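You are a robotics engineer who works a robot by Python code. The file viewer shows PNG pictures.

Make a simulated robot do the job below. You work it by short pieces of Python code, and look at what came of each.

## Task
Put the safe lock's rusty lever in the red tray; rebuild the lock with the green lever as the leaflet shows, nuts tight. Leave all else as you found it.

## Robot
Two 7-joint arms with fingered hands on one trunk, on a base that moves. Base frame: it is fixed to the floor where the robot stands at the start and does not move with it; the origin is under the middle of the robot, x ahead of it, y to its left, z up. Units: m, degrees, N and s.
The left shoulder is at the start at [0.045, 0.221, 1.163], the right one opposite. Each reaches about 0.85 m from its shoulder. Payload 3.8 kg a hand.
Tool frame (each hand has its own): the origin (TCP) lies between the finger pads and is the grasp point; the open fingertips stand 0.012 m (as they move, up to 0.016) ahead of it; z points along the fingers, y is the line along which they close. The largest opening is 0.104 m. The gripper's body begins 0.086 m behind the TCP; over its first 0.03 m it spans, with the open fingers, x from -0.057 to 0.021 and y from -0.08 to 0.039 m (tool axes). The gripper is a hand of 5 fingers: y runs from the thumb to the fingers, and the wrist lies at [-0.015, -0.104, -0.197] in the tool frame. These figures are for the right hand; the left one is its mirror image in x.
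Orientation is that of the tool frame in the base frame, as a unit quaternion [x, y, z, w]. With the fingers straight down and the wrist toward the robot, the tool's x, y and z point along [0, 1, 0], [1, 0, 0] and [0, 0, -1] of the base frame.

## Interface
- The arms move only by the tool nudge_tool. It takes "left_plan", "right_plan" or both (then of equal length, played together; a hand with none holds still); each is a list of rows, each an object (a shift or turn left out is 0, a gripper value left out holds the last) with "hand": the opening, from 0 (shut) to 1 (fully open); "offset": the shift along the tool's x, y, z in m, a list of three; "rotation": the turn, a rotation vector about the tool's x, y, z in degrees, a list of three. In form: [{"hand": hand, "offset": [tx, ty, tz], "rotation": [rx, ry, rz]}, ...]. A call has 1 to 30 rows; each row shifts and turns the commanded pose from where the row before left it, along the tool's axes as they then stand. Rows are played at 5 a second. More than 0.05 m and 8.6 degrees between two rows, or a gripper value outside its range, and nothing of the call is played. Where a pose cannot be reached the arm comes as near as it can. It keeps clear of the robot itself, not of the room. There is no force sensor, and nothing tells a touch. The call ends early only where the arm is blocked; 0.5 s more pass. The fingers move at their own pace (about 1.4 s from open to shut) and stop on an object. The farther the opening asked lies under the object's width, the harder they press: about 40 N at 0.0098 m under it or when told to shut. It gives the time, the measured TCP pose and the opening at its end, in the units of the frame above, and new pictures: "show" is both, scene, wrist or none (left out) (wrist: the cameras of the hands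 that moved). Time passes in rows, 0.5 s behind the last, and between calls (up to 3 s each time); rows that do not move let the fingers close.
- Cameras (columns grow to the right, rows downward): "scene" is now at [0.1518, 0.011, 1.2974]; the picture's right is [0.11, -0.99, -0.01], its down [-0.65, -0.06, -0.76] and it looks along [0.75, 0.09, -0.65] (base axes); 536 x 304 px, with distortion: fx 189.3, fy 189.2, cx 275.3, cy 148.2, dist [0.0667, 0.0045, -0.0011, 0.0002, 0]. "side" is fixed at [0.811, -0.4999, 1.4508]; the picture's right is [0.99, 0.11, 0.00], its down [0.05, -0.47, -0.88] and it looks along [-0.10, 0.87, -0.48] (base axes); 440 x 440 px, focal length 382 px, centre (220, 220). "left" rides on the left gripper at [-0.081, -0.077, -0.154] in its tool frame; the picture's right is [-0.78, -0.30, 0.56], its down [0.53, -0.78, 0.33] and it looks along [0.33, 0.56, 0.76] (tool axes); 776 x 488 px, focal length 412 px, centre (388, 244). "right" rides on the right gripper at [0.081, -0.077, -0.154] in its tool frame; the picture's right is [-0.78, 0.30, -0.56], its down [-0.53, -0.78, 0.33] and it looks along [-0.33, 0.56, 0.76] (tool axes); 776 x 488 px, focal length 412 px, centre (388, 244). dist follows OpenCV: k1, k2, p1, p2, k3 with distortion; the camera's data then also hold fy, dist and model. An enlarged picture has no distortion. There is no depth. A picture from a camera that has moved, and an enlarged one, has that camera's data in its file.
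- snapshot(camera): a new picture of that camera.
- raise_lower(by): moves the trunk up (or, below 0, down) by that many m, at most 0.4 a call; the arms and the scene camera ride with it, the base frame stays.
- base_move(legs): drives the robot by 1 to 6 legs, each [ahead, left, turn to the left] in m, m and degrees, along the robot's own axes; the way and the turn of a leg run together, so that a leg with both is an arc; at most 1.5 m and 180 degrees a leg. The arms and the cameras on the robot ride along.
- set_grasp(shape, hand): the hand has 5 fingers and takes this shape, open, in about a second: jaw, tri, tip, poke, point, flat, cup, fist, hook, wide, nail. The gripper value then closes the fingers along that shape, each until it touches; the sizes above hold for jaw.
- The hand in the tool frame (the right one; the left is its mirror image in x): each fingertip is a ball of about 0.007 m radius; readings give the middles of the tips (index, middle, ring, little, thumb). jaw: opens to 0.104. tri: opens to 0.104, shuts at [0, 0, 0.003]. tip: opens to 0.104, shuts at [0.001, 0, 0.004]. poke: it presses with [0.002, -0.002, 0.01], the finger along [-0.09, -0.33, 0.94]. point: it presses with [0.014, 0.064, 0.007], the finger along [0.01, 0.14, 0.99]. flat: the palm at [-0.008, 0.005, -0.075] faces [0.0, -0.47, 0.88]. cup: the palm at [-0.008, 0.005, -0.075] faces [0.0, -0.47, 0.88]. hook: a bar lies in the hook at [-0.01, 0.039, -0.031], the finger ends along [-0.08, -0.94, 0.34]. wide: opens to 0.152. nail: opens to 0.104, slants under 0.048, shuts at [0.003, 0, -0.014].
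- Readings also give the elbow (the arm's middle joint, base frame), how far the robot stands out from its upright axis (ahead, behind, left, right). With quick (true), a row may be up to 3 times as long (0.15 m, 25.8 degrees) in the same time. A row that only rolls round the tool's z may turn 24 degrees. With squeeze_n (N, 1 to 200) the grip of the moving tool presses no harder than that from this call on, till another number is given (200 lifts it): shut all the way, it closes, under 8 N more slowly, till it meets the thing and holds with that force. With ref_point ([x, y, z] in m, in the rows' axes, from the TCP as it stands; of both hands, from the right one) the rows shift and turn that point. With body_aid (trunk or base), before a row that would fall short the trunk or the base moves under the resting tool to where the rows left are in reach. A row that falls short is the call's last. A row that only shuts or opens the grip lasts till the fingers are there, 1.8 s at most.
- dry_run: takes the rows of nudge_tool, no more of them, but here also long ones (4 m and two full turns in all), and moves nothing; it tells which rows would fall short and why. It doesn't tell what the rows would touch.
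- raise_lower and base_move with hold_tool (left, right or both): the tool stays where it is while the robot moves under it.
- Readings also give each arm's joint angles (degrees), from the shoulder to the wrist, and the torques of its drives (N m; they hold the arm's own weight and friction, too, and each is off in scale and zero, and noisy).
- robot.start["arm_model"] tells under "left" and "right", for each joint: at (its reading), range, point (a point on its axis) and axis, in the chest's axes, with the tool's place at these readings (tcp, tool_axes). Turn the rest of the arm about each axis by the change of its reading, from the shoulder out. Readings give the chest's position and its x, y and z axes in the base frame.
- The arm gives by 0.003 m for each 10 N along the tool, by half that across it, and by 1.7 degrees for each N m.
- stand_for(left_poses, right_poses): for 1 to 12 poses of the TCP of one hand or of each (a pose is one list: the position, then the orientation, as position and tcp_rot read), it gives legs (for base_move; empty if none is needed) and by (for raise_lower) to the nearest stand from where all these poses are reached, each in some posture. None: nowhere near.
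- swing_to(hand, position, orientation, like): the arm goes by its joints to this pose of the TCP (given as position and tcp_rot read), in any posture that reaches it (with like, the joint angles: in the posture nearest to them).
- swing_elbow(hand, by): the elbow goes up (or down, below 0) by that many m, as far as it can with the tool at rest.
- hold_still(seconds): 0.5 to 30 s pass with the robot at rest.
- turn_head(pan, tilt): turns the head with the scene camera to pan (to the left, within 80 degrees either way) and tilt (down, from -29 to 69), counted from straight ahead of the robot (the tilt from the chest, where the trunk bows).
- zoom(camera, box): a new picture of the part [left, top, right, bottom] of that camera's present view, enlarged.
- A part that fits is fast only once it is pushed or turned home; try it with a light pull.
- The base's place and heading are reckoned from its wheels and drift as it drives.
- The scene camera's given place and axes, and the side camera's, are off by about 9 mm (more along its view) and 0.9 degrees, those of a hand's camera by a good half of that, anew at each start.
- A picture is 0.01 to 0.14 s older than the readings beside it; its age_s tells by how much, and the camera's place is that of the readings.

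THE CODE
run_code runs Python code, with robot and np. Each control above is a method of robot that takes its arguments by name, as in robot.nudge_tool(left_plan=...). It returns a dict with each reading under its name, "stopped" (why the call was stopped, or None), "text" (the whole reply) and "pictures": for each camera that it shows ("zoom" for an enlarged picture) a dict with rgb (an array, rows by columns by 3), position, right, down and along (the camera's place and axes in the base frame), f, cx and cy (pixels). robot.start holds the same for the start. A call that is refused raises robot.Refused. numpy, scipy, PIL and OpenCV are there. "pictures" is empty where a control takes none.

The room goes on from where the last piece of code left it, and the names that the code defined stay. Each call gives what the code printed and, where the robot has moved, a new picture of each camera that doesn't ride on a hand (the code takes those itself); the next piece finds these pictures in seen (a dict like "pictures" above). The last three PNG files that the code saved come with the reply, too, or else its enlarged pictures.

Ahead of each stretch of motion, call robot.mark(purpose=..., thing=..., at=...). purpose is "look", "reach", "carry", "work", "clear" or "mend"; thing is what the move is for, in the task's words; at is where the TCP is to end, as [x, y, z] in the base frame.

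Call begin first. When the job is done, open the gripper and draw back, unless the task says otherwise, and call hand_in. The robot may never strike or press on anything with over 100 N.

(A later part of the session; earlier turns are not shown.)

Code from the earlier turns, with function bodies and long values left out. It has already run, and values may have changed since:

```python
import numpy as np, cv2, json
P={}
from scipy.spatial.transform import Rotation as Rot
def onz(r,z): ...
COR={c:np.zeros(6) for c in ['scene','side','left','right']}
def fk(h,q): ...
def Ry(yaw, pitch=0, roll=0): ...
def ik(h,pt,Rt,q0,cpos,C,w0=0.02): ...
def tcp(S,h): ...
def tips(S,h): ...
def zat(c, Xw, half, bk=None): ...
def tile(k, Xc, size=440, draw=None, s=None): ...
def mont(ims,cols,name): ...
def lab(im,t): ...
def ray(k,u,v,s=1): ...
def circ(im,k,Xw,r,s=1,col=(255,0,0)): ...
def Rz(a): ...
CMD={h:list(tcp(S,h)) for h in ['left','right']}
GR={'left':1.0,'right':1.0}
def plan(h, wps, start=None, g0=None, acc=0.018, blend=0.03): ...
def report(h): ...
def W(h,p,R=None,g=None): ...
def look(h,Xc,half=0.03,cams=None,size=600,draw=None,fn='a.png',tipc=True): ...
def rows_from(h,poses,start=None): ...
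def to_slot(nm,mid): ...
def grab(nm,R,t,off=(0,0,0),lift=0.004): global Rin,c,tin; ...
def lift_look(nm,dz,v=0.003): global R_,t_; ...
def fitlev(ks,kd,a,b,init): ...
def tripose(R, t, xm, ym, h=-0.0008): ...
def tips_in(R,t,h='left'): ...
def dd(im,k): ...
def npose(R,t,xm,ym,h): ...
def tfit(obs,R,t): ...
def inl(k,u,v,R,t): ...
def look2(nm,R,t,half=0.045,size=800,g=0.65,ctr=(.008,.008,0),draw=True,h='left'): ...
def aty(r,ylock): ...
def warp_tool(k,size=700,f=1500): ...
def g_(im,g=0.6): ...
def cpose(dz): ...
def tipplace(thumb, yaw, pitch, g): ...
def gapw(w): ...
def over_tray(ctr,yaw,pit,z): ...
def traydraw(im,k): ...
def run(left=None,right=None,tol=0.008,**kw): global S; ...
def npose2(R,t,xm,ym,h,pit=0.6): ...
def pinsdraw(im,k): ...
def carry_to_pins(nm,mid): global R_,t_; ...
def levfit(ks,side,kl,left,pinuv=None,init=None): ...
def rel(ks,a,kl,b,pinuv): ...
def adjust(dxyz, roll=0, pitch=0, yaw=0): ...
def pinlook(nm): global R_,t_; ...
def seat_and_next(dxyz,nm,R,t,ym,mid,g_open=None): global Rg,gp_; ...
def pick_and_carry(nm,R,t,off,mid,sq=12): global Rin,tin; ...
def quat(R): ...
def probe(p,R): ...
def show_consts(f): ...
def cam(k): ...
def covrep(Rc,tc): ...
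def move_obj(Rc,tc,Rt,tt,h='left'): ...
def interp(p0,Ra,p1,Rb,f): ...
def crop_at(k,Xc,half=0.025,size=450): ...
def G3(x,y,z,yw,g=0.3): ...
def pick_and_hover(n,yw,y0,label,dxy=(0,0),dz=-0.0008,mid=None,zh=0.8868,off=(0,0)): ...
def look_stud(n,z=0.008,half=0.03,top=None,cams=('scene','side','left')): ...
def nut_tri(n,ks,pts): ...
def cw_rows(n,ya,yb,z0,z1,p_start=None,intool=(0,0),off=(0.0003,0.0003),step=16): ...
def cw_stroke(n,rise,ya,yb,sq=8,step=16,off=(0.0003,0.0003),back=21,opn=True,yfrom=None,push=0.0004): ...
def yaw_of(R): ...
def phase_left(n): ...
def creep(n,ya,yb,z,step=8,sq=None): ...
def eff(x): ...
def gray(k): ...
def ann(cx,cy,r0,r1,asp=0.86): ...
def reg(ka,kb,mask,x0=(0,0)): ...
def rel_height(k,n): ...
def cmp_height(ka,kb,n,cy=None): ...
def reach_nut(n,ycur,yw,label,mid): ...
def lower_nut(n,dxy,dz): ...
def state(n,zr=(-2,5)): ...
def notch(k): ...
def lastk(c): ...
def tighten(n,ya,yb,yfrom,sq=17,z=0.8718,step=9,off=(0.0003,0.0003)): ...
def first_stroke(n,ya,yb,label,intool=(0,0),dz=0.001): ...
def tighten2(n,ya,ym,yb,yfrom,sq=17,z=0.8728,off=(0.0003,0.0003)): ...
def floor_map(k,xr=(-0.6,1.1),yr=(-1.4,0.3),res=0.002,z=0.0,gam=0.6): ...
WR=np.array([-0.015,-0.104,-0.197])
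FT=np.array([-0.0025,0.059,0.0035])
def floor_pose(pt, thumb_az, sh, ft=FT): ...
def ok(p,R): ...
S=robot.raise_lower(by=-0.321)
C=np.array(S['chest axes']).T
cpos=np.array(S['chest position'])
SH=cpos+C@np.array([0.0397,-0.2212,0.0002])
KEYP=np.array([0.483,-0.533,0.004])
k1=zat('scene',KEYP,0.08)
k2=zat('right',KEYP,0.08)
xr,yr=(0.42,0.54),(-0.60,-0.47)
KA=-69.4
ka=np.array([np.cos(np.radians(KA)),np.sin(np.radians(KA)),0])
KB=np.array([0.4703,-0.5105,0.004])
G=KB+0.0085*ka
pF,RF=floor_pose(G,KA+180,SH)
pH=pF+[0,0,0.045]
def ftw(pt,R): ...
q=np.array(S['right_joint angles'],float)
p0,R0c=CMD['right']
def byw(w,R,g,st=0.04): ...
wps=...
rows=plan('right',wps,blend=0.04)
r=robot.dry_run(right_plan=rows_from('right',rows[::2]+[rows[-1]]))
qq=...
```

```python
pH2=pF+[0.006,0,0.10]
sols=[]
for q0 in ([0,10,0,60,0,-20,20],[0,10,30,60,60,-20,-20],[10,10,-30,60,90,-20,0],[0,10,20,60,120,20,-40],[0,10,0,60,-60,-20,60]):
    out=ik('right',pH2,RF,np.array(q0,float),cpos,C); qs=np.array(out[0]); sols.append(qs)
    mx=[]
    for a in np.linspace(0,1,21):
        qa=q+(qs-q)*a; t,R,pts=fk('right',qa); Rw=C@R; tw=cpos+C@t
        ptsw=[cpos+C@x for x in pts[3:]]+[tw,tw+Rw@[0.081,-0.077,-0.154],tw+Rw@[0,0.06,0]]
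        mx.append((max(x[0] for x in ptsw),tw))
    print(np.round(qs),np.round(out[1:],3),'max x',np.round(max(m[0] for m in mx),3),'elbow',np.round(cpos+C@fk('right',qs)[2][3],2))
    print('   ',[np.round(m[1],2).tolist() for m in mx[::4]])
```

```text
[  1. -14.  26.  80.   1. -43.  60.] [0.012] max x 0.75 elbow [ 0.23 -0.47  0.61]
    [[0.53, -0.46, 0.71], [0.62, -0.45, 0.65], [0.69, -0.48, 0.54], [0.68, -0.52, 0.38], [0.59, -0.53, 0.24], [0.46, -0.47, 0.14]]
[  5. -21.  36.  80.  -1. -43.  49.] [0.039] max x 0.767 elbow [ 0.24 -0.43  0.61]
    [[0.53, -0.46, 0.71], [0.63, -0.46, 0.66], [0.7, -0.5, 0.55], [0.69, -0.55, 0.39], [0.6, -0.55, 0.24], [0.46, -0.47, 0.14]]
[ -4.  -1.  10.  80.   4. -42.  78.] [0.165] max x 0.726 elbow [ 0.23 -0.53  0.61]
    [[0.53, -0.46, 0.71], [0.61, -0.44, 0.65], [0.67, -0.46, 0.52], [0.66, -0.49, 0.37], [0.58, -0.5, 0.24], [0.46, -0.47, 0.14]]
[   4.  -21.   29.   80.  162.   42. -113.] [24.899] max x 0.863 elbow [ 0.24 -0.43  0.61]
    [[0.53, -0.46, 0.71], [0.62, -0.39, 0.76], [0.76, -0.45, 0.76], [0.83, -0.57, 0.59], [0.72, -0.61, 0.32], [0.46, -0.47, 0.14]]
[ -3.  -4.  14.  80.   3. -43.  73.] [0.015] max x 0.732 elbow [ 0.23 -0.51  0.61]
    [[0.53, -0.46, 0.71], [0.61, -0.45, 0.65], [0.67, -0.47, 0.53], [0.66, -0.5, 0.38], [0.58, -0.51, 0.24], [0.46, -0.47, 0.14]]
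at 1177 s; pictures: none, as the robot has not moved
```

```python
qs=sols[4]
def bez(q0,qm,q1,a): return (1-a)**2*q0+2*a*(1-a)*qm+a*a*q1
def pathinfo(qm):
    out=[]
    for a in np.linspace(0,1,41):
        qa=bez(q,qm,qs,a); t,R,pts=fk('right',qa); Rw=C@R; tw=cpos+C@t
        ptsw=[cpos+C@x for x in pts[3:]]+[tw,tw+Rw@[0.081,-0.077,-0.154],tw+Rw@[0,0.06,0],tw+Rw@[0,-0.06,0]]
        out.append((tw,Rw,max(x[0] for x in ptsw),qa))
    return out
qm=np.array([-42,38,28,128,70,-92,10.0])
o=pathinfo(qm)
for x in o[::4]: print(np.round(x[0],2),round(x[2],3),np.round(x[3]))
off0=CMD['right'][0]-o[0][0]
wps=[(x[0]+off0*(1-i/40),x[1],0.104*min(1,i/30),0.045) for i,x in list(enumerate(o))[4:40:4]]+[(pH2,RF,0.104,0.03),(pH,RF,0.104,0.018)]
rows=plan('right',wps,blend=0.03); print(len(rows))
r=robot.dry_run(right_plan=rows_from('right',rows[::2]+[rows[-1]])); print(r['text'][:300])
```

```text
[ 0.53 -0.46  0.71] 0.604 [  12.   50.   43.  144.  118. -112.  -39.]
[ 0.53 -0.46  0.67] 0.621 [   2.   47.   40.  140.  108. -108.  -29.]
[ 0.53 -0.47  0.61] 0.626 [  -6.   44.   37.  136.   98. -103.  -19.]
[ 0.52 -0.48  0.55] 0.618 [-12.  40.  34. 131.  88. -97.  -8.]
[ 0.52 -0.5   0.49] 0.601 [-16.  36.  31. 126.  77. -91.   2.]
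[ 0.51 -0.53  0.43] 0.576 [-19.  30.  28. 120.  65. -85.  13.]
[ 0.49 -0.55  0.36] 0.57 [-19.  25.  25. 113.  54. -77.  25.]
[ 0.47 -0.57  0.3 ] 0.562 [-18.  18.  23. 106.  42. -70.  37.]
[ 0.46 -0.57  0.24] 0.549 [-15.  11.  20.  98.  29. -61.  48.]
[ 0.45 -0.54  0.19] 0.539 [-10.   4.  17.  89.  16. -52.  61.]
[ 0.46 -0.47  0.14] 0.538 [ -3.  -4.  14.  80.   3. -43.  73.]
30
every row is in reach
right fingertips at the last pose, as now bent (base frame): [[0.459, -0.468, 0.088], [0.443, -0.474, 0.091], [0.439, -0.514, 0.142], [0.429, -0.519, 0.147], [0.458, -0.485, 0.083]]
at 1179 s; pictures: scene, side
```

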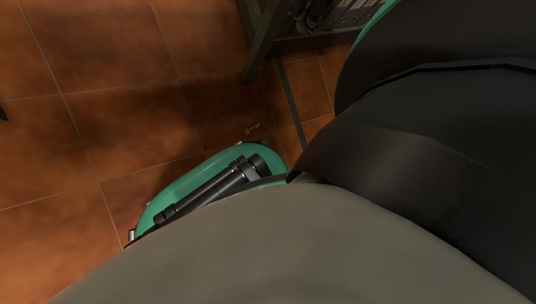

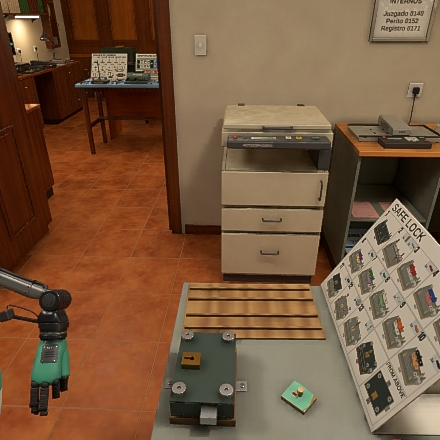

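```python
wps=[]
for i,x in list(enumerate(o))[3:40:3]:
    a=i/40; ang=-24*np.interp(a,[0,0.15,0.35,0.8,1],[0,1,1,0,0]); Q=Rz(ang)
    p=SH+Q@(x[0]+off0*(1-a)-SH); wps.append((p,Q@x[1],0.104*min(1,i/30),0.045))
wps=wps[:-1]+[(pH2,RF,0.104,0.03),(pH,RF,0.104,0.018)]
rows=plan('right',wps,blend=0.03); print(len(rows))
for p,R,g in rows[:14:2]: print(np.round(p,2),'wrist',np.round(p+R@WR,3))
r=robot.dry_run(right_plan=rows_from('right',rows[::2]+[rows[-1]])); print(r['text'][:300])
```

```text
30
[ 0.53 -0.46  0.71] wrist [ 0.604 -0.547  0.902]
[ 0.53 -0.48  0.69] wrist [ 0.602 -0.576  0.879]
[ 0.53 -0.5   0.67] wrist [ 0.594 -0.609  0.854]
[ 0.52 -0.52  0.65] wrist [ 0.578 -0.641  0.829]
[ 0.52 -0.53  0.62] wrist [ 0.568 -0.661  0.795]
[ 0.51 -0.54  0.58] wrist [ 0.56  -0.672  0.754]
[ 0.5  -0.55  0.54] wrist [ 0.548 -0.681  0.712]
every row is in reach
right fingertips at the last pose, as now bent (base frame): [[0.459, -0.468, 0.088], [0.442, -0.473, 0.091], [0.439, -0.514, 0.142], [0.429, -0.519, 0.147], [0.458, -0.485, 0.083]]
at 1181 s; pictures: scene, side
```

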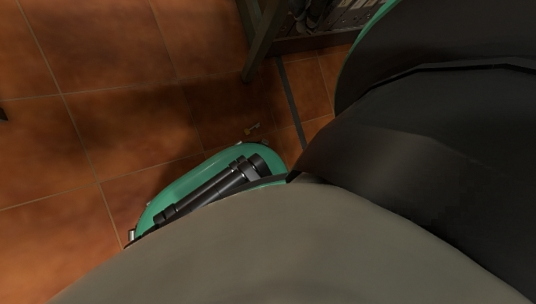

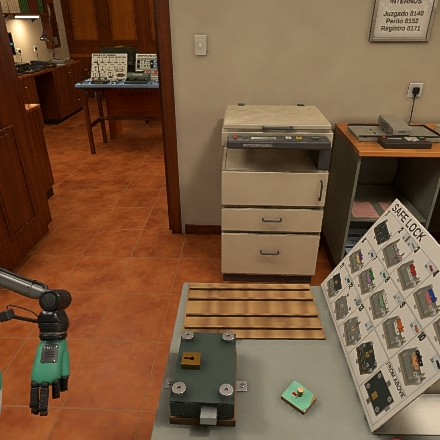

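```python
robot.mark(purpose='mend',thing='key on the floor',at=[float(x) for x in pF])
run(right=rows,tol=0.012)
T=tips(S,'right'); print(np.round(T,4)); print(S['right_fingertips'],S['right_elbow'],S['trunk travel left (down, up)'],S['chest position'])
look('right',G+[0,0,0.02],half=0.08,cams=('scene','right'),size=900)
```

```text
right t=1187.6 cmd=[ 0.4572 -0.4743  0.088 ] err_mm=[-3.8  0.  -1.6] err_deg=[0.21 0.39 0.17] w=0.0102 q=[5.3, 12.6, -10.1, 60.4, 6.8, -31.1, 98.2] tq=[-1.26, 2.31, 2.62, 3.6, -0.35, -0.09, 0.16] stopped=None
[[ 0.4596 -0.4718  0.0885]
 [ 0.4455 -0.482   0.0894]
 [ 0.4373 -0.507   0.1349]
 [ 0.4282 -0.5143  0.1418]
 [ 0.4565 -0.4843  0.0841]]
[[0.0068, -0.0011, -0.0014], [-0.01, 0.0017, -0.0053], [-0.0245, -0.0076, -0.055], [-0.0353, -0.0088, -0.0631], [-0.0008, 0.0099, -0.004]] [0.2932, -0.5639, 0.5978] [0.0, 0.456] [0.2563, -0.281, 0.8885]
at 1188 s; pictures: scene, side, a.png
```

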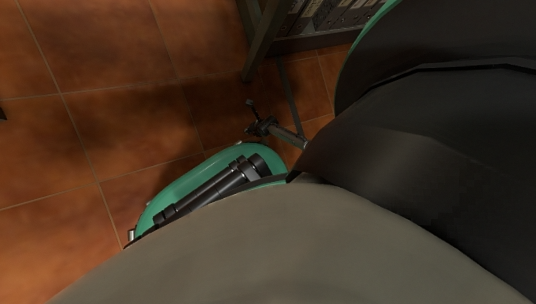

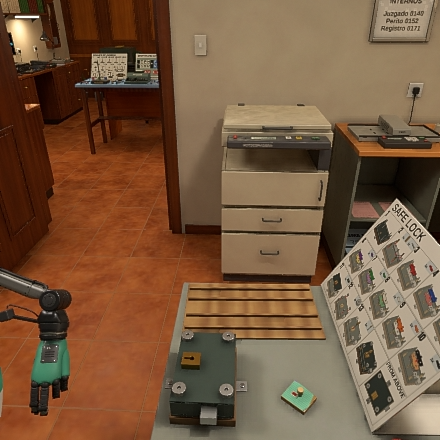

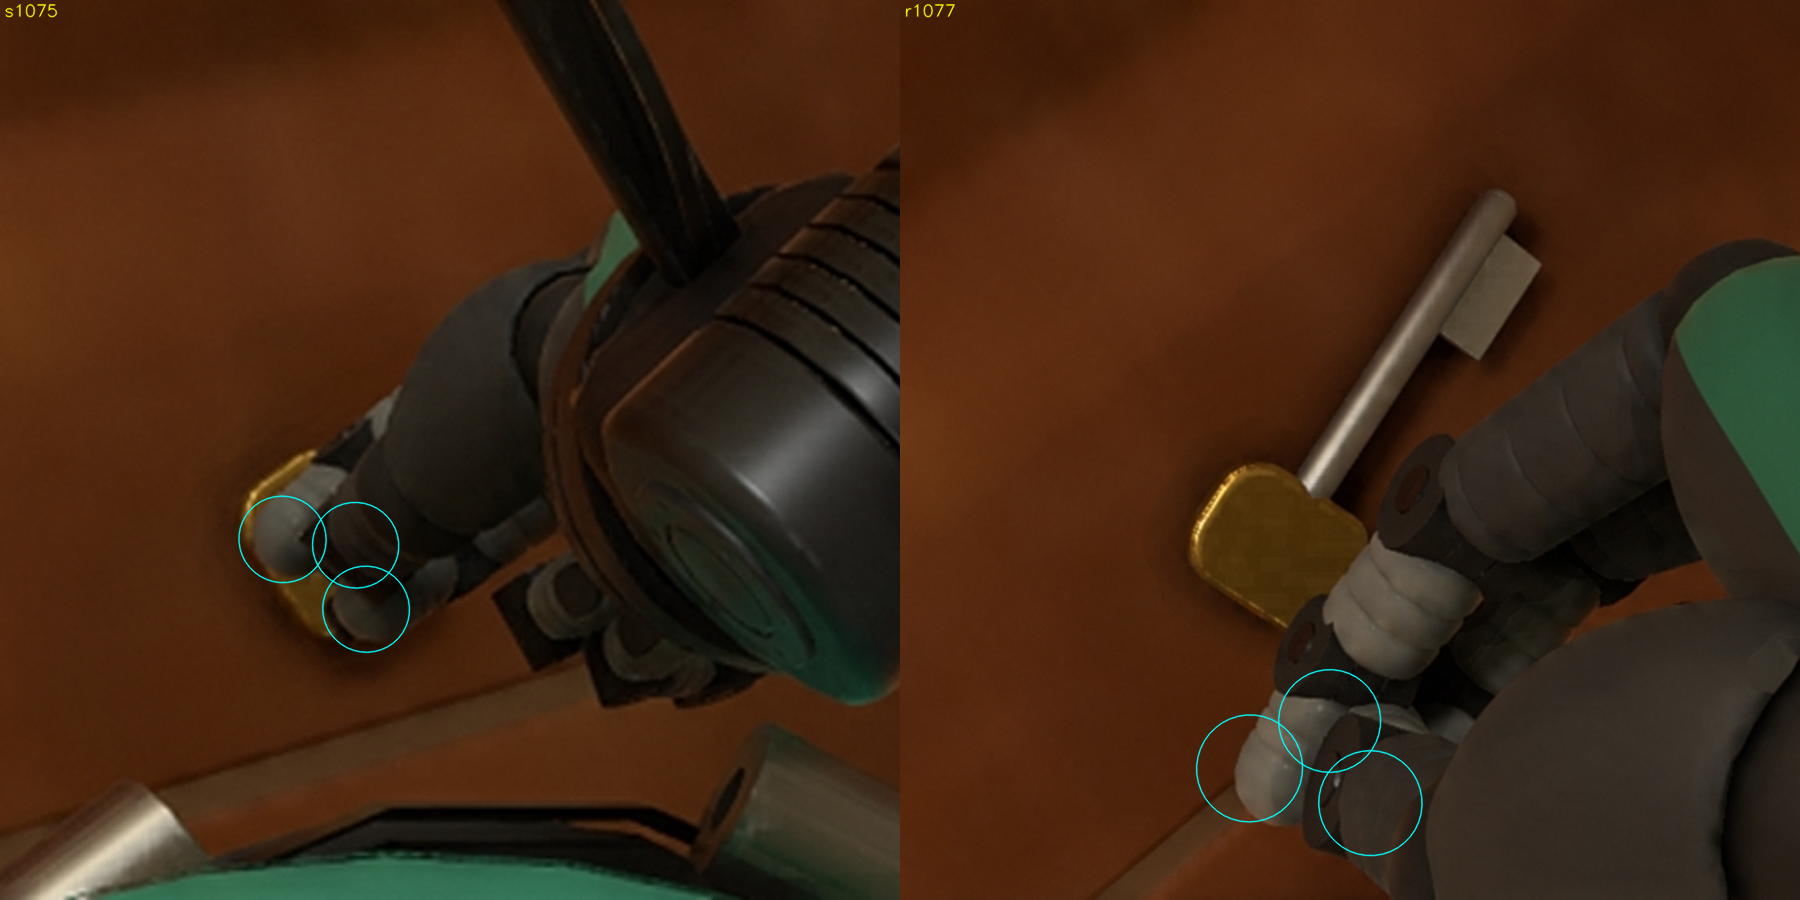

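```python
S=robot.hold_still(seconds=0.5); print(S['right_gripper_width'],S['right_fingertips'])
p,R=tcp(S,'right')
k=zat('right',p+R@[0,0,-0.02],0.06); im=g_(tile(k,None,900),0.55)
k2=zat('scene',p+R@[0,0,-0.02],0.06); im2=g_(tile(k2,None,900),0.55)
mont([im,im2],2,'a.png')
```

```text
0.0082 [[0.0062, -0.0017, 0.0011], [-0.01, 0.0017, -0.0053], [-0.0245, -0.0076, -0.055], [-0.0353, -0.0088, -0.0631], [-0.0008, 0.0099, -0.004]]
at 1191 s; pictures: scene, side, a.png
```

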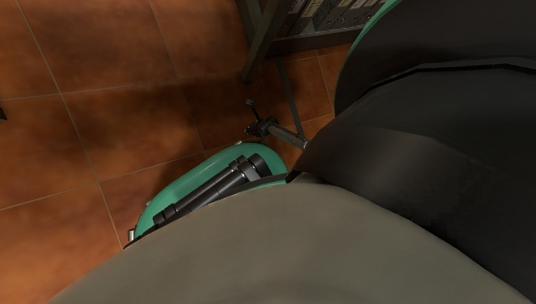

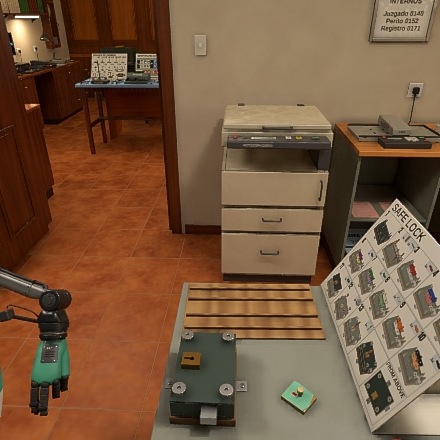

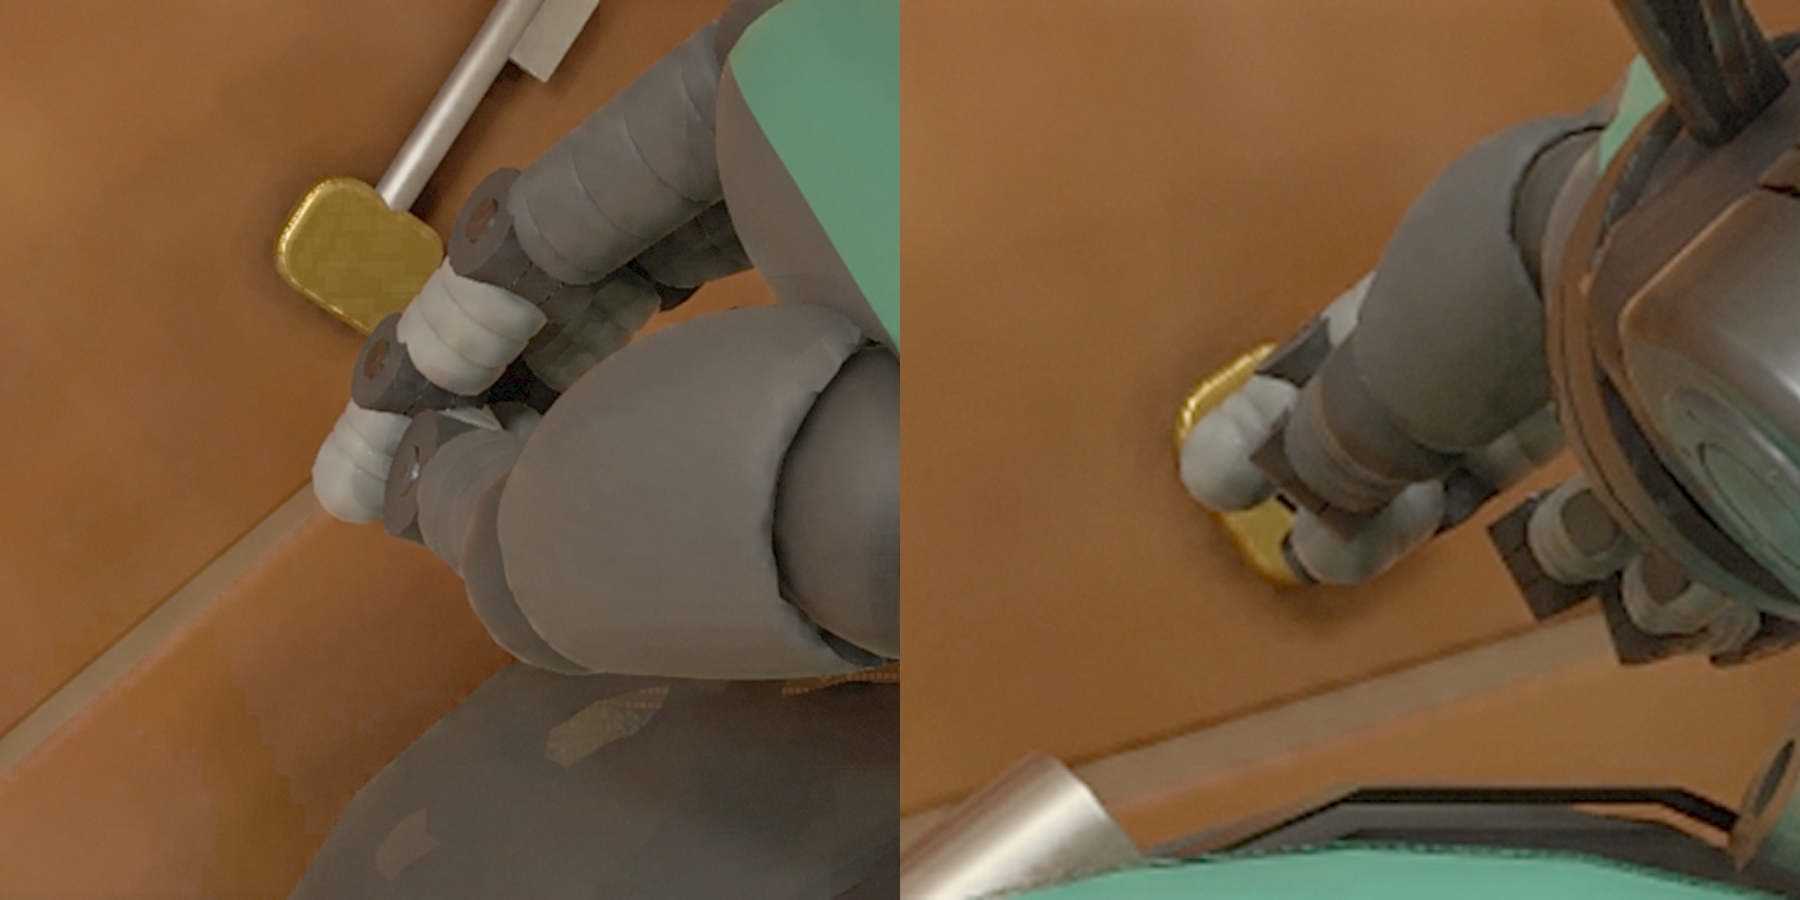

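```python
p,R=CMD['right']
run(right=[W('right',p,R,0.104)],squeeze_n=200,tol=0.012)
print(S['right_gripper_width'],S['right_fingertips'])
if S['right_gripper_width']<0.08:
    S=robot.set_grasp(shape='jaw',hand='right'); GR['right']=1.0
    print(S['stopped'],S['right_gripper_width'],S['right_fingertips'])
```

```text
right t=1193.0 cmd=[ 0.4572 -0.4743  0.088 ] err_mm=[-4.2 -0.2 -1.5] err_deg=[-0.03  0.42  0.32] w=0.0082 q=[5.3, 12.5, -10.0, 60.4, 6.6, -31.2, 98.2] tq=[-0.87, 2.98, 2.01, 3.27, -0.28, 0.11, 0.08] stopped=None
0.0082 [[0.0062, -0.0017, 0.0011], [-0.01, 0.0017, -0.0053], [-0.0245, -0.0076, -0.055], [-0.0353, -0.0088, -0.0631], [-0.0008, 0.0099, -0.004]]
None 0.0075 [[0.0056, -0.0021, 0.0004], [-0.01, 0.0017, -0.0053], [-0.0291, 0.0506, 0.0025], [-0.0423, 0.048, -0.015], [-0.0008, 0.0099, -0.004]]
at 1194 s; pictures: scene, side
```

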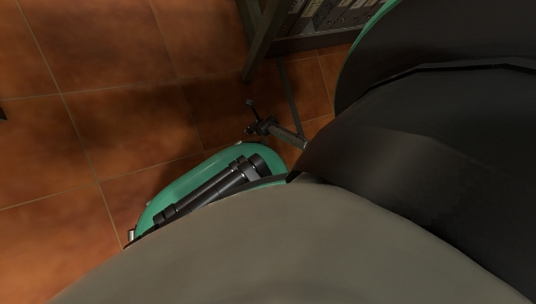

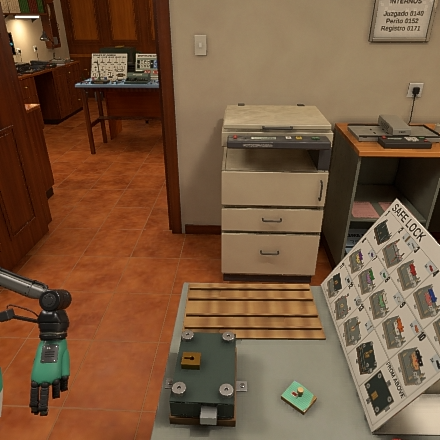

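```python
S=robot.set_grasp(shape='tip',hand='right'); GR['right']=1.0
print(S['stopped'],S['right_gripper_width'],S['right_fingertips'])
p,R=tcp(S,'right')
k=zat('right',p+R@[0,0,-0.02],0.08); im=g_(tile(k,None,800),0.55); mont([im],1,'a.png')
```

```text
None 0.0992 [[0.0011, 0.0588, 0.0027], [-0.0084, -0.0033, -0.0418], [-0.0251, -0.0073, -0.0509], [-0.0355, -0.0089, -0.0556], [-0.0016, -0.053, 0.0036]]
at 1197 s; pictures: scene, side, a.png
```

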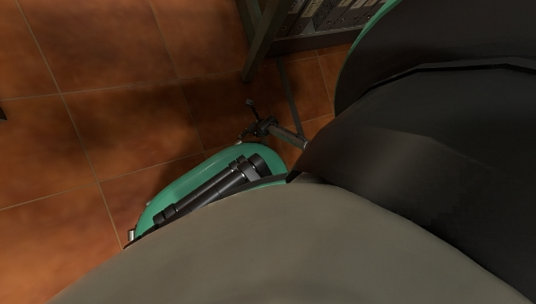

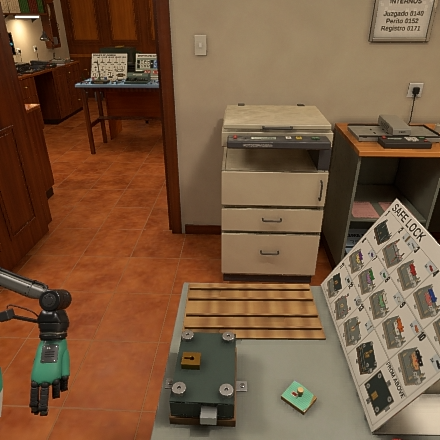

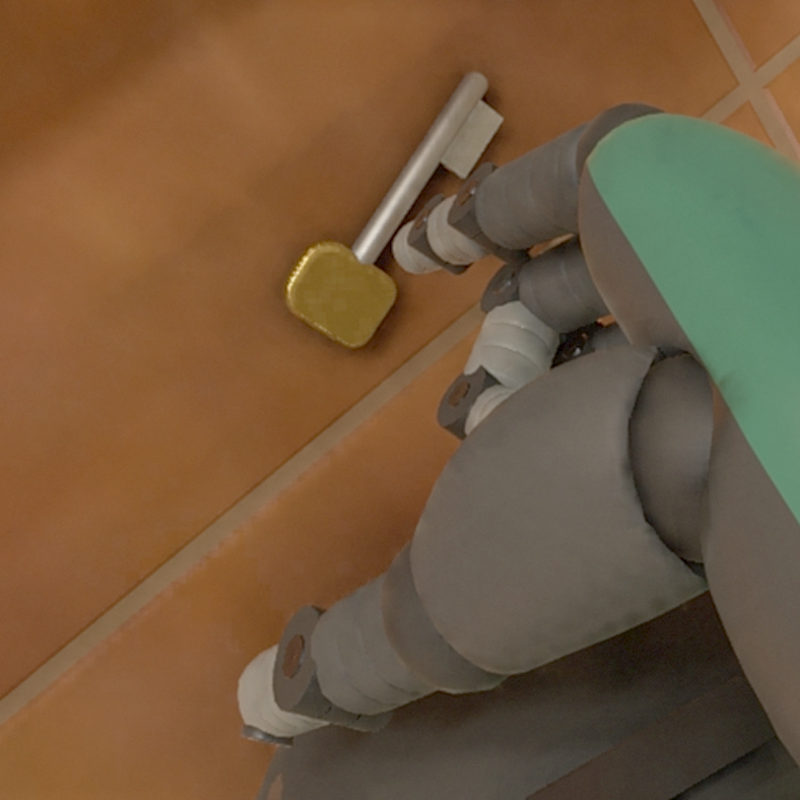

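```python
S=robot.set_grasp(shape='tri',hand='right'); GR['right']=1.0
S=robot.hold_still(seconds=0.5)
print(S['right_gripper_width'],S['right_fingertips']); report('right')
T=tips(S,'right'); print(np.round(T,4))
k=zat('right',G+[0,0,0.015],0.07); im=np.ascontiguousarray(g_(tile(k,None,900),0.55))
for i in (0,1): circ(im,k,T[i],0.007,1,(0,255,255))
k2=zat('scene',G+[0,0,0.02],0.07); im2=np.ascontiguousarray(g_(tile(k2,None,900),0.55))
for i in (0,1,4): circ(im2,k2,T[i],0.007,1,(0,255,255))
mont([im,im2],2,'a.png')
mont([floor_map(k,xr,yr,0.0002,0.004,gam=0.5)],1,'b.png'); print(k,k2,COR['right'])
```

```text
0.1028 [[0.0086, 0.0542, 0.0045], [-0.0089, 0.0592, 0.0033], [-0.0256, -0.0076, -0.055], [-0.037, -0.0089, -0.0612], [0.0002, -0.0586, 0.0021]]
right t=1198.3 cmd=[ 0.4572 -0.4743  0.088 ] err_mm=[-4.2 -0.2 -1.5] err_deg=[-0.03  0.42  0.32] w=0.1028 q=[5.3, 12.5, -10.0, 60.4, 6.6, -31.2, 98.2] tq=[-0.93, 3.03, 2.52, 3.47, -0.26, 0.15, 0.09] stopped=None
[[ 0.4777 -0.5103  0.0528]
 [ 0.4632 -0.5211  0.0502]
 [ 0.436  -0.5074  0.1351]
 [ 0.426  -0.5139  0.1405]
 [ 0.4339 -0.4286  0.1176]]
r1085 s1087 [ 0.0057  0.002   0.0033 -0.0054  0.0016  0.0084]
at 1198 s; pictures: scene, side, a.png, b.png
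```

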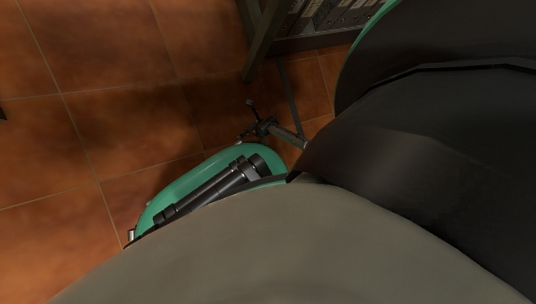

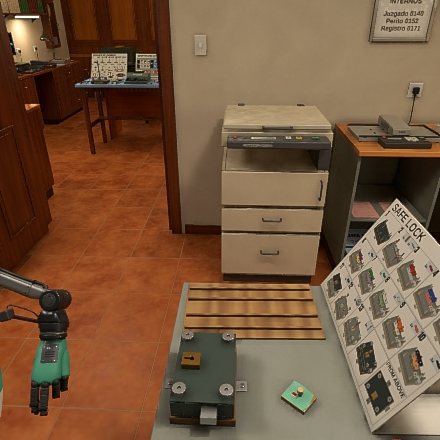

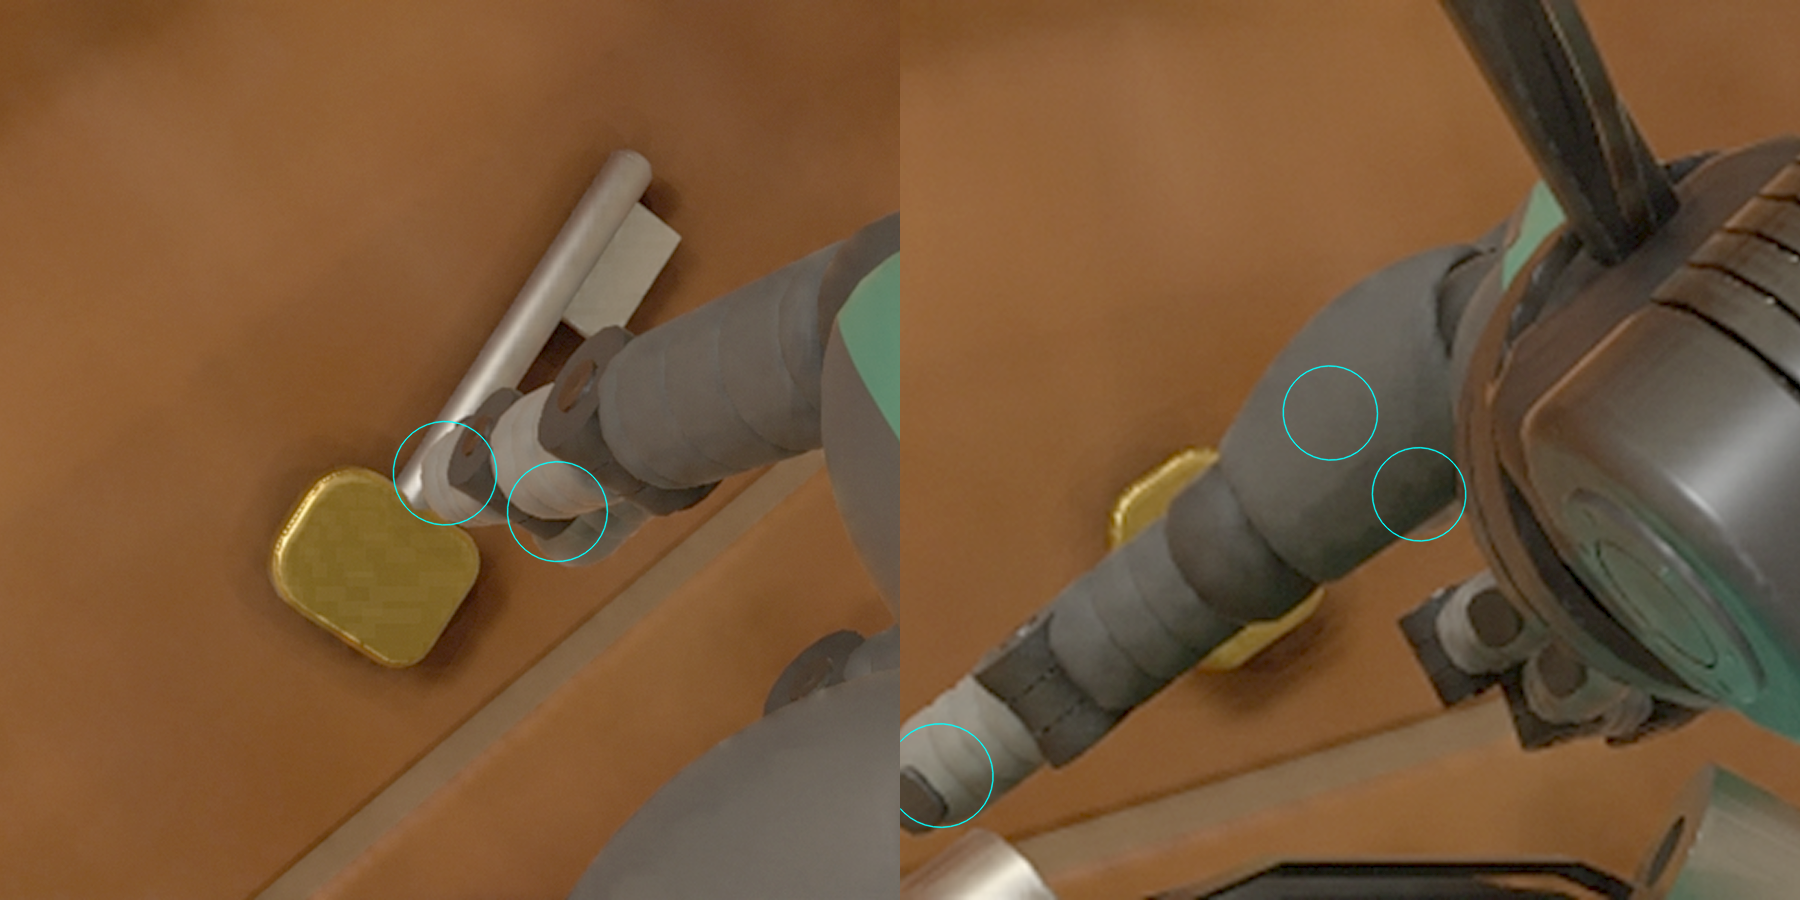

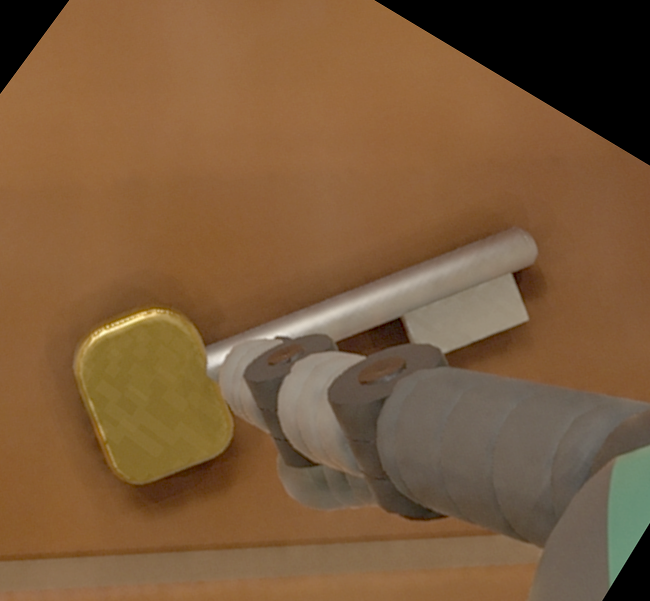

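```python
def keyfloor(k,junc,tip,shift):
    a=onz(ray(k,junc[0]-shift[0],junc[1]-shift[1]),0.004); b=onz(ray(k,tip[0]-shift[0],tip[1]-shift[1]),0.004)
    d=(b-a); L_=np.linalg.norm(d); d/=L_
    print('junction',np.round(a,4),'tip',np.round(b,4),'len',round(L_,4),'az',round(np.degrees(np.arctan2(d[1],d[0])),1)); return a,b,d
a0,b0,d0=keyfloor('r1085',(413,494),(634,158),(0,0))
a1,b1,d1=keyfloor('r1085',(413,494),(634,158),(26,5))
mid=(T[0]+T[1])/2; nrm=np.array([-d1[1],d1[0],0])
print('mid rel junction: along, across, z',np.round([(mid-a1)@d1,(mid-a1)@nrm,mid[2]],4),'row',np.round([(T[0]-T[1])@d1,(T[0]-T[1])@nrm,(T[0]-T[1])[2]],4))
im=g_(np.asarray(P['r1085']['rgb']).astype(np.uint8),0.5)[380:620,380:720]; mont([cv2.resize(im,None,fx=4,fy=4,interpolation=cv2.INTER_CUBIC)],1,'a.png')
```

```text
junction [ 0.4672 -0.5125  0.004 ] tip [ 0.4918 -0.5756  0.004 ] len 0.0677 az -68.7
junction [ 0.4705 -0.5094  0.004 ] tip [ 0.4949 -0.5721  0.004 ] len 0.0674 az -68.7
mid rel junction: along, across, z [ 0.0059 -0.0023  0.0515] row [-0.0048  0.0174  0.0026]
at 1198 s; pictures: a.png
```

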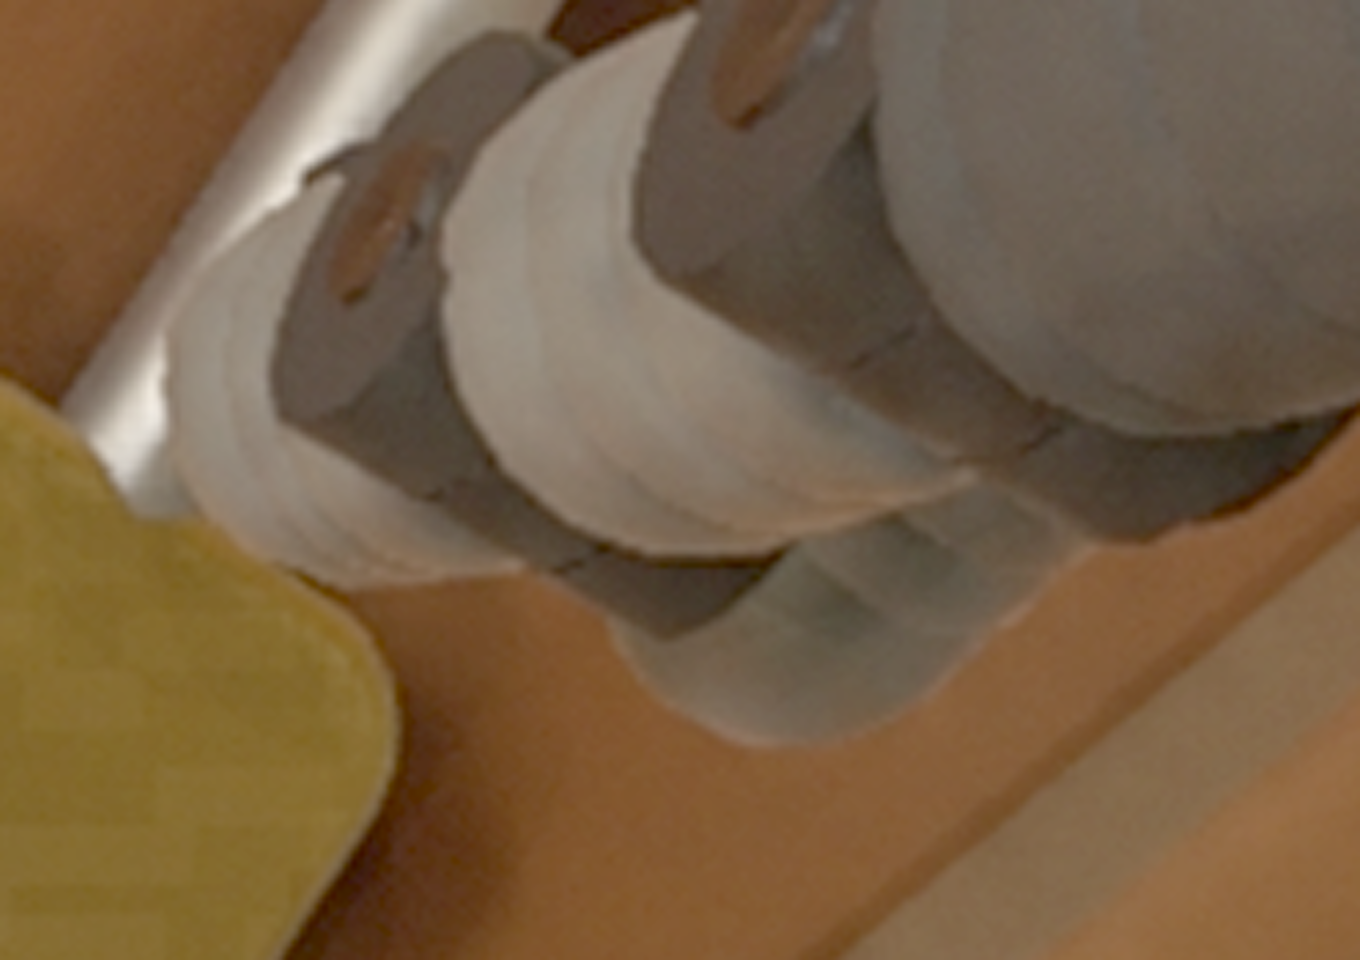

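```python
KJ,KT,kd=a1,b1,d1; kn=nrm
p,R=CMD['right']; p=p.copy(); R=R.copy()
tgt=KJ+0.0105*kd; tgt[2]=0.018
dR=Rot.from_rotvec(np.radians(-3)*kd*-1).as_matrix()
row=T[0]-T[1]; print('row after roll',np.round((dR@row)@np.array([kd,kn,[0,0,1]]).T,4))
if (dR@row)[2]>row[2]: dR=dR.T
dR=Rot.from_rotvec([0,0,np.radians(-4)]).as_matrix()@dR
print('row after both',np.round((dR@row)@np.array([kd,kn,[0,0,1]]).T,4))
R1=dR@R; p1=tgt+dR@(p-mid)
r=robot.dry_run(right_plan=rows_from('right',[(p1,R1,1.0),(p1-[0,0,0.016],R1,1.0)])); print(r['text'][:200])
print('reach left',0.6227-np.linalg.norm(p1-[0,0,0.011]+R1@WR-SH))
```

```text
row after roll [-0.0048  0.0173  0.0035]
row after both [-0.0035  0.0178  0.0017]
every row is in reach
right fingertips at the last pose, as now bent (base frame): [[0.482, -0.514, 0.004], [0.466, -0.523, 0.001], [0.445, -0.507, 0.087], [0.434, -0.512, 0.094], [0.447, -0.428, 0.06
reach left 0.008958170578098779
at 1198 s; pictures: scene, side
```

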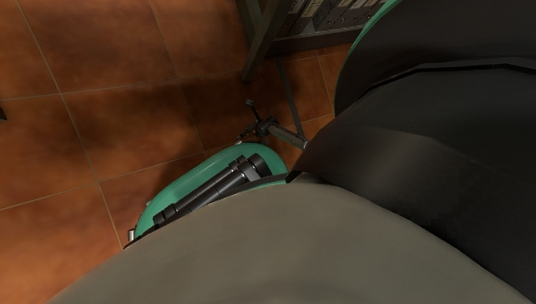

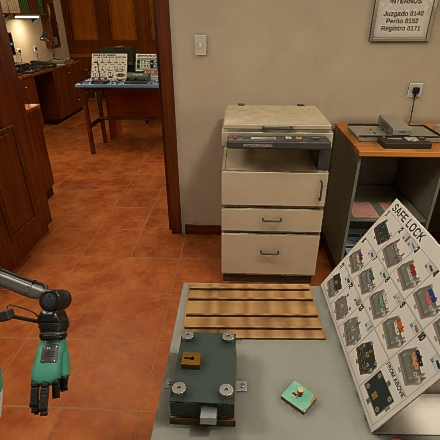

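```python
run(right=plan('right',[(p1+[0,0,0.012],R1,0.104,0.012),(p1,R1,0.104,0.006)],blend=0.008),tol=0.012)
def keyview(Xc,half=0.05,fn='a.png'):
    T=tips(S,'right'); print(S['right_fingertips'][:2],S['right_fingertips'][4]); 
    k=zat('right',Xc,half); im=np.ascontiguousarray(g_(tile(k,None,900),0.55))
    for i in (0,1): circ(im,k,T[i],0.007,1,(0,255,255))
    k2=zat('scene',Xc,half+0.03); im2=np.ascontiguousarray(g_(tile(k2,None,900),0.55))
    for i in (0,1,4): circ(im2,k2,T[i],0.007,1,(0,255,255))
    lab(im,k); lab(im2,k2); mont([im,im2],2,fn)
    mid=(T[0]+T[1])/2; print('mid along, across, z',np.round([(mid-KJ)@kd,(mid-KJ)@kn,mid[2]],4),'row',np.round([(T[0]-T[1])@kd,(T[0]-T[1])@kn,(T[0]-T[1])[2]],4))
    return k,k2,T
k,k2,T=keyview(KJ+0.02*kd+[0,0,0.005])
```

```text
right t=1199.6 cmd=[ 0.4657 -0.4764  0.0543] err_mm=[-4.6  1.1 -0.2] err_deg=[-0.15  0.44  0.37] w=0.1028 q=[16.3, 9.6, -9.8, 42.0, 8.6, -27.2, 97.2] tq=[-0.14, 2.9, 1.82, 2.75, -0.32, -0.12, 0.14] stopped=None
[[0.0086, 0.0542, 0.0045], [-0.0089, 0.0592, 0.0033]] [0.0002, -0.0586, 0.0021]
mid along, across, z [ 0.0096 -0.      0.0192] row [-0.0036  0.0178  0.0016]
at 1200 s; pictures: scene, side, a.png
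```

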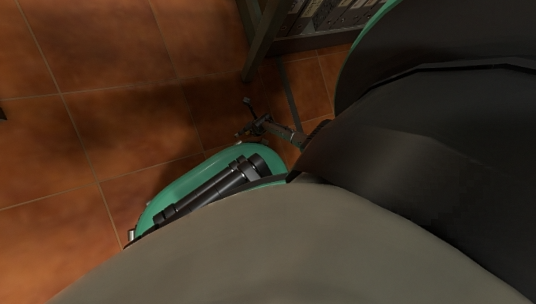

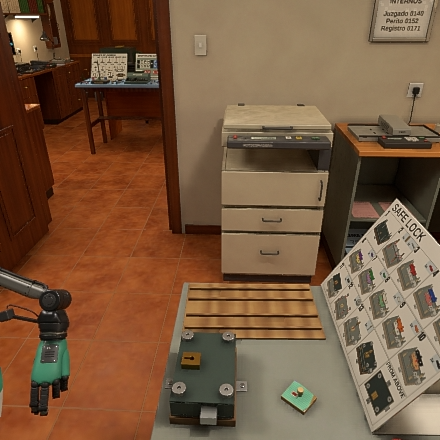

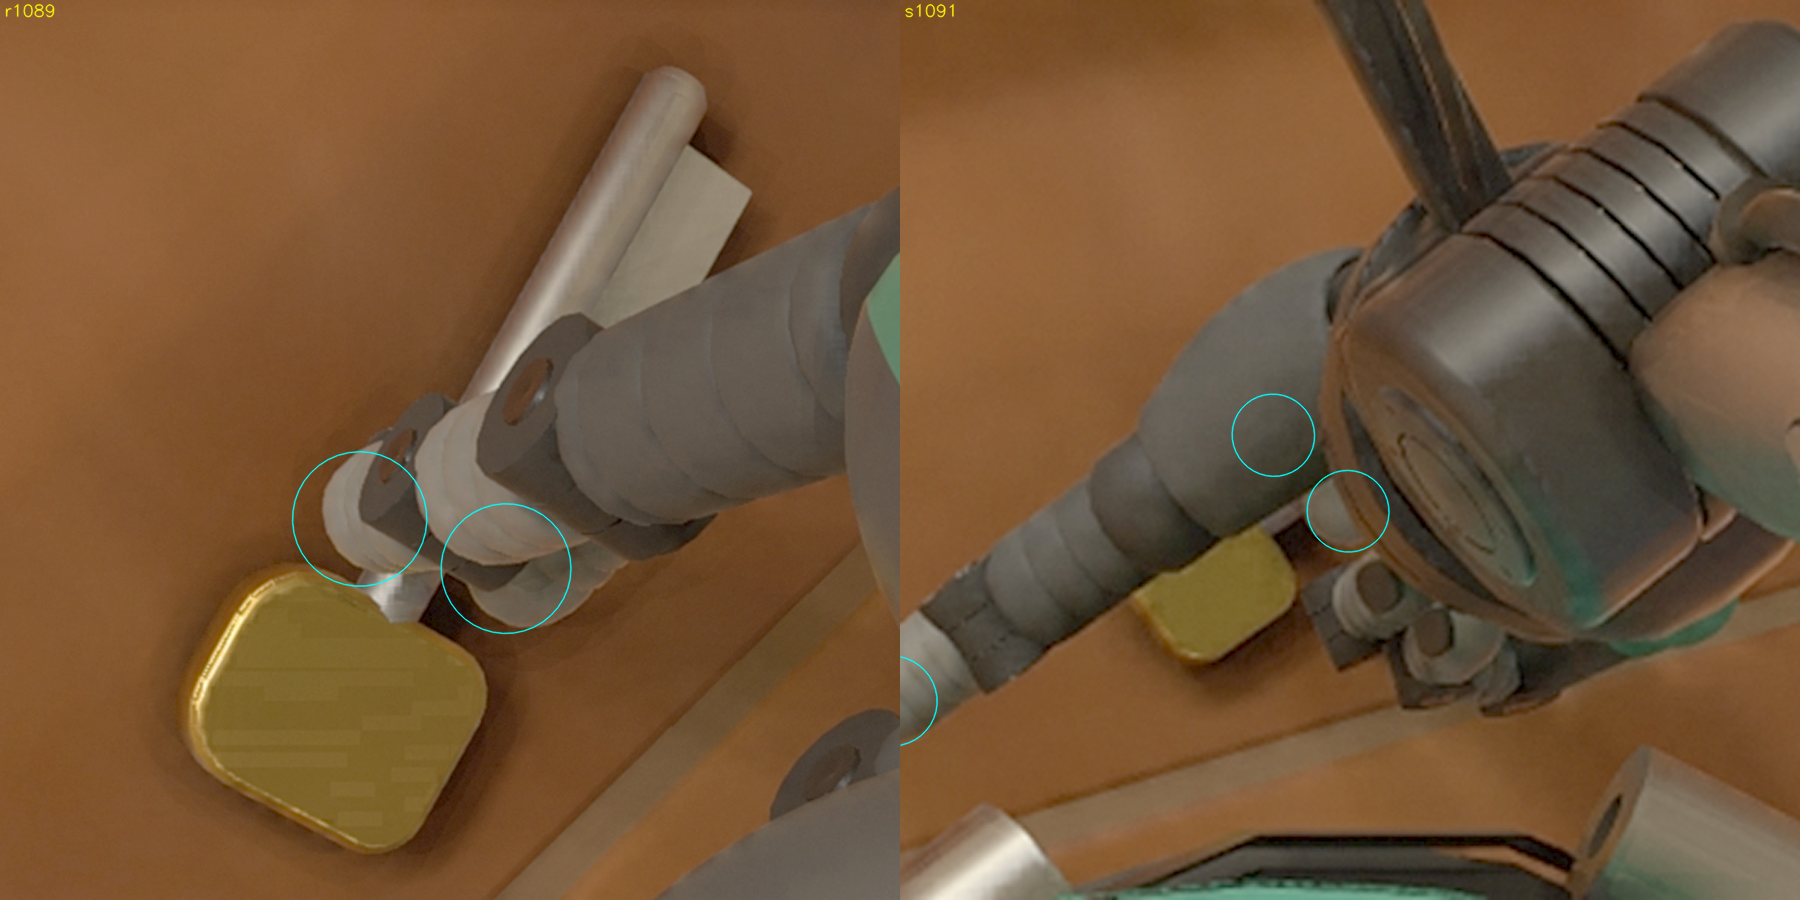

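```python
a2,b2,d2=keyfloor('r1089',(390,610),(678,76),(26,-7))
mid=(T[0]+T[1])/2; n2=np.array([-d2[1],d2[0],0]); print('mid along, across, z',np.round([(mid-a2)@d2,(mid-a2)@n2,mid[2]],4))
a3,b3,d3=keyfloor('s1091',(354,533),(400,500),(0,0))
print('scene: mid across',(mid-a3)@kn,(mid-a3)@kd)
```

```text
junction [ 0.4677 -0.5098  0.004 ] tip [ 0.4941 -0.5734  0.004 ] len 0.0688 az -67.4
mid along, across, z [0.0102 0.0025 0.0192]
junction [ 0.4674 -0.5097  0.004 ] tip [ 0.4713 -0.5191  0.004 ] len 0.0102 az -67.8
scene: mid across 0.0029580451072765065 0.010362553289996993
at 1200 s; pictures: none, as the robot has not moved
```

```python
KJ,KT,kd,kn=a2,b2,d2,n2
p,R=CMD['right']; p=p.copy(); R=R.copy(); pw=p-0.0025*kn
rows=[W('right',pw-[0,0,z],R,0.104) for z in (0.002,0.005,0.008,0.0105,0.013,0.015,0.016)]
run(right=rows,tol=0.012)
k,k2,T=keyview(KJ+0.02*kd+[0,0,0.005])
```

```text
right t=1201.5 cmd=[ 0.4634 -0.4773  0.0383] err_mm=[-2.4 -4.3  2. ] err_deg=[-1.6  -0.41  0.06] w=0.1001 q=[22.2, 7.9, -9.6, 30.0, 5.0, -21.5, 99.3] tq=[0.9, 1.99, 2.02, -0.24, -0.14, 0.61, 0.06] stopped=None
[[0.0078, 0.0551, 0.0031], [-0.0101, 0.0541, 0.0044]] [0.0002, -0.0586, 0.0021]
mid along, across, z [ 0.0152 -0.0009  0.008 ] row [0.0033 0.0177 0.0005]
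at 1201 s; pictures: scene, side, a.png
```

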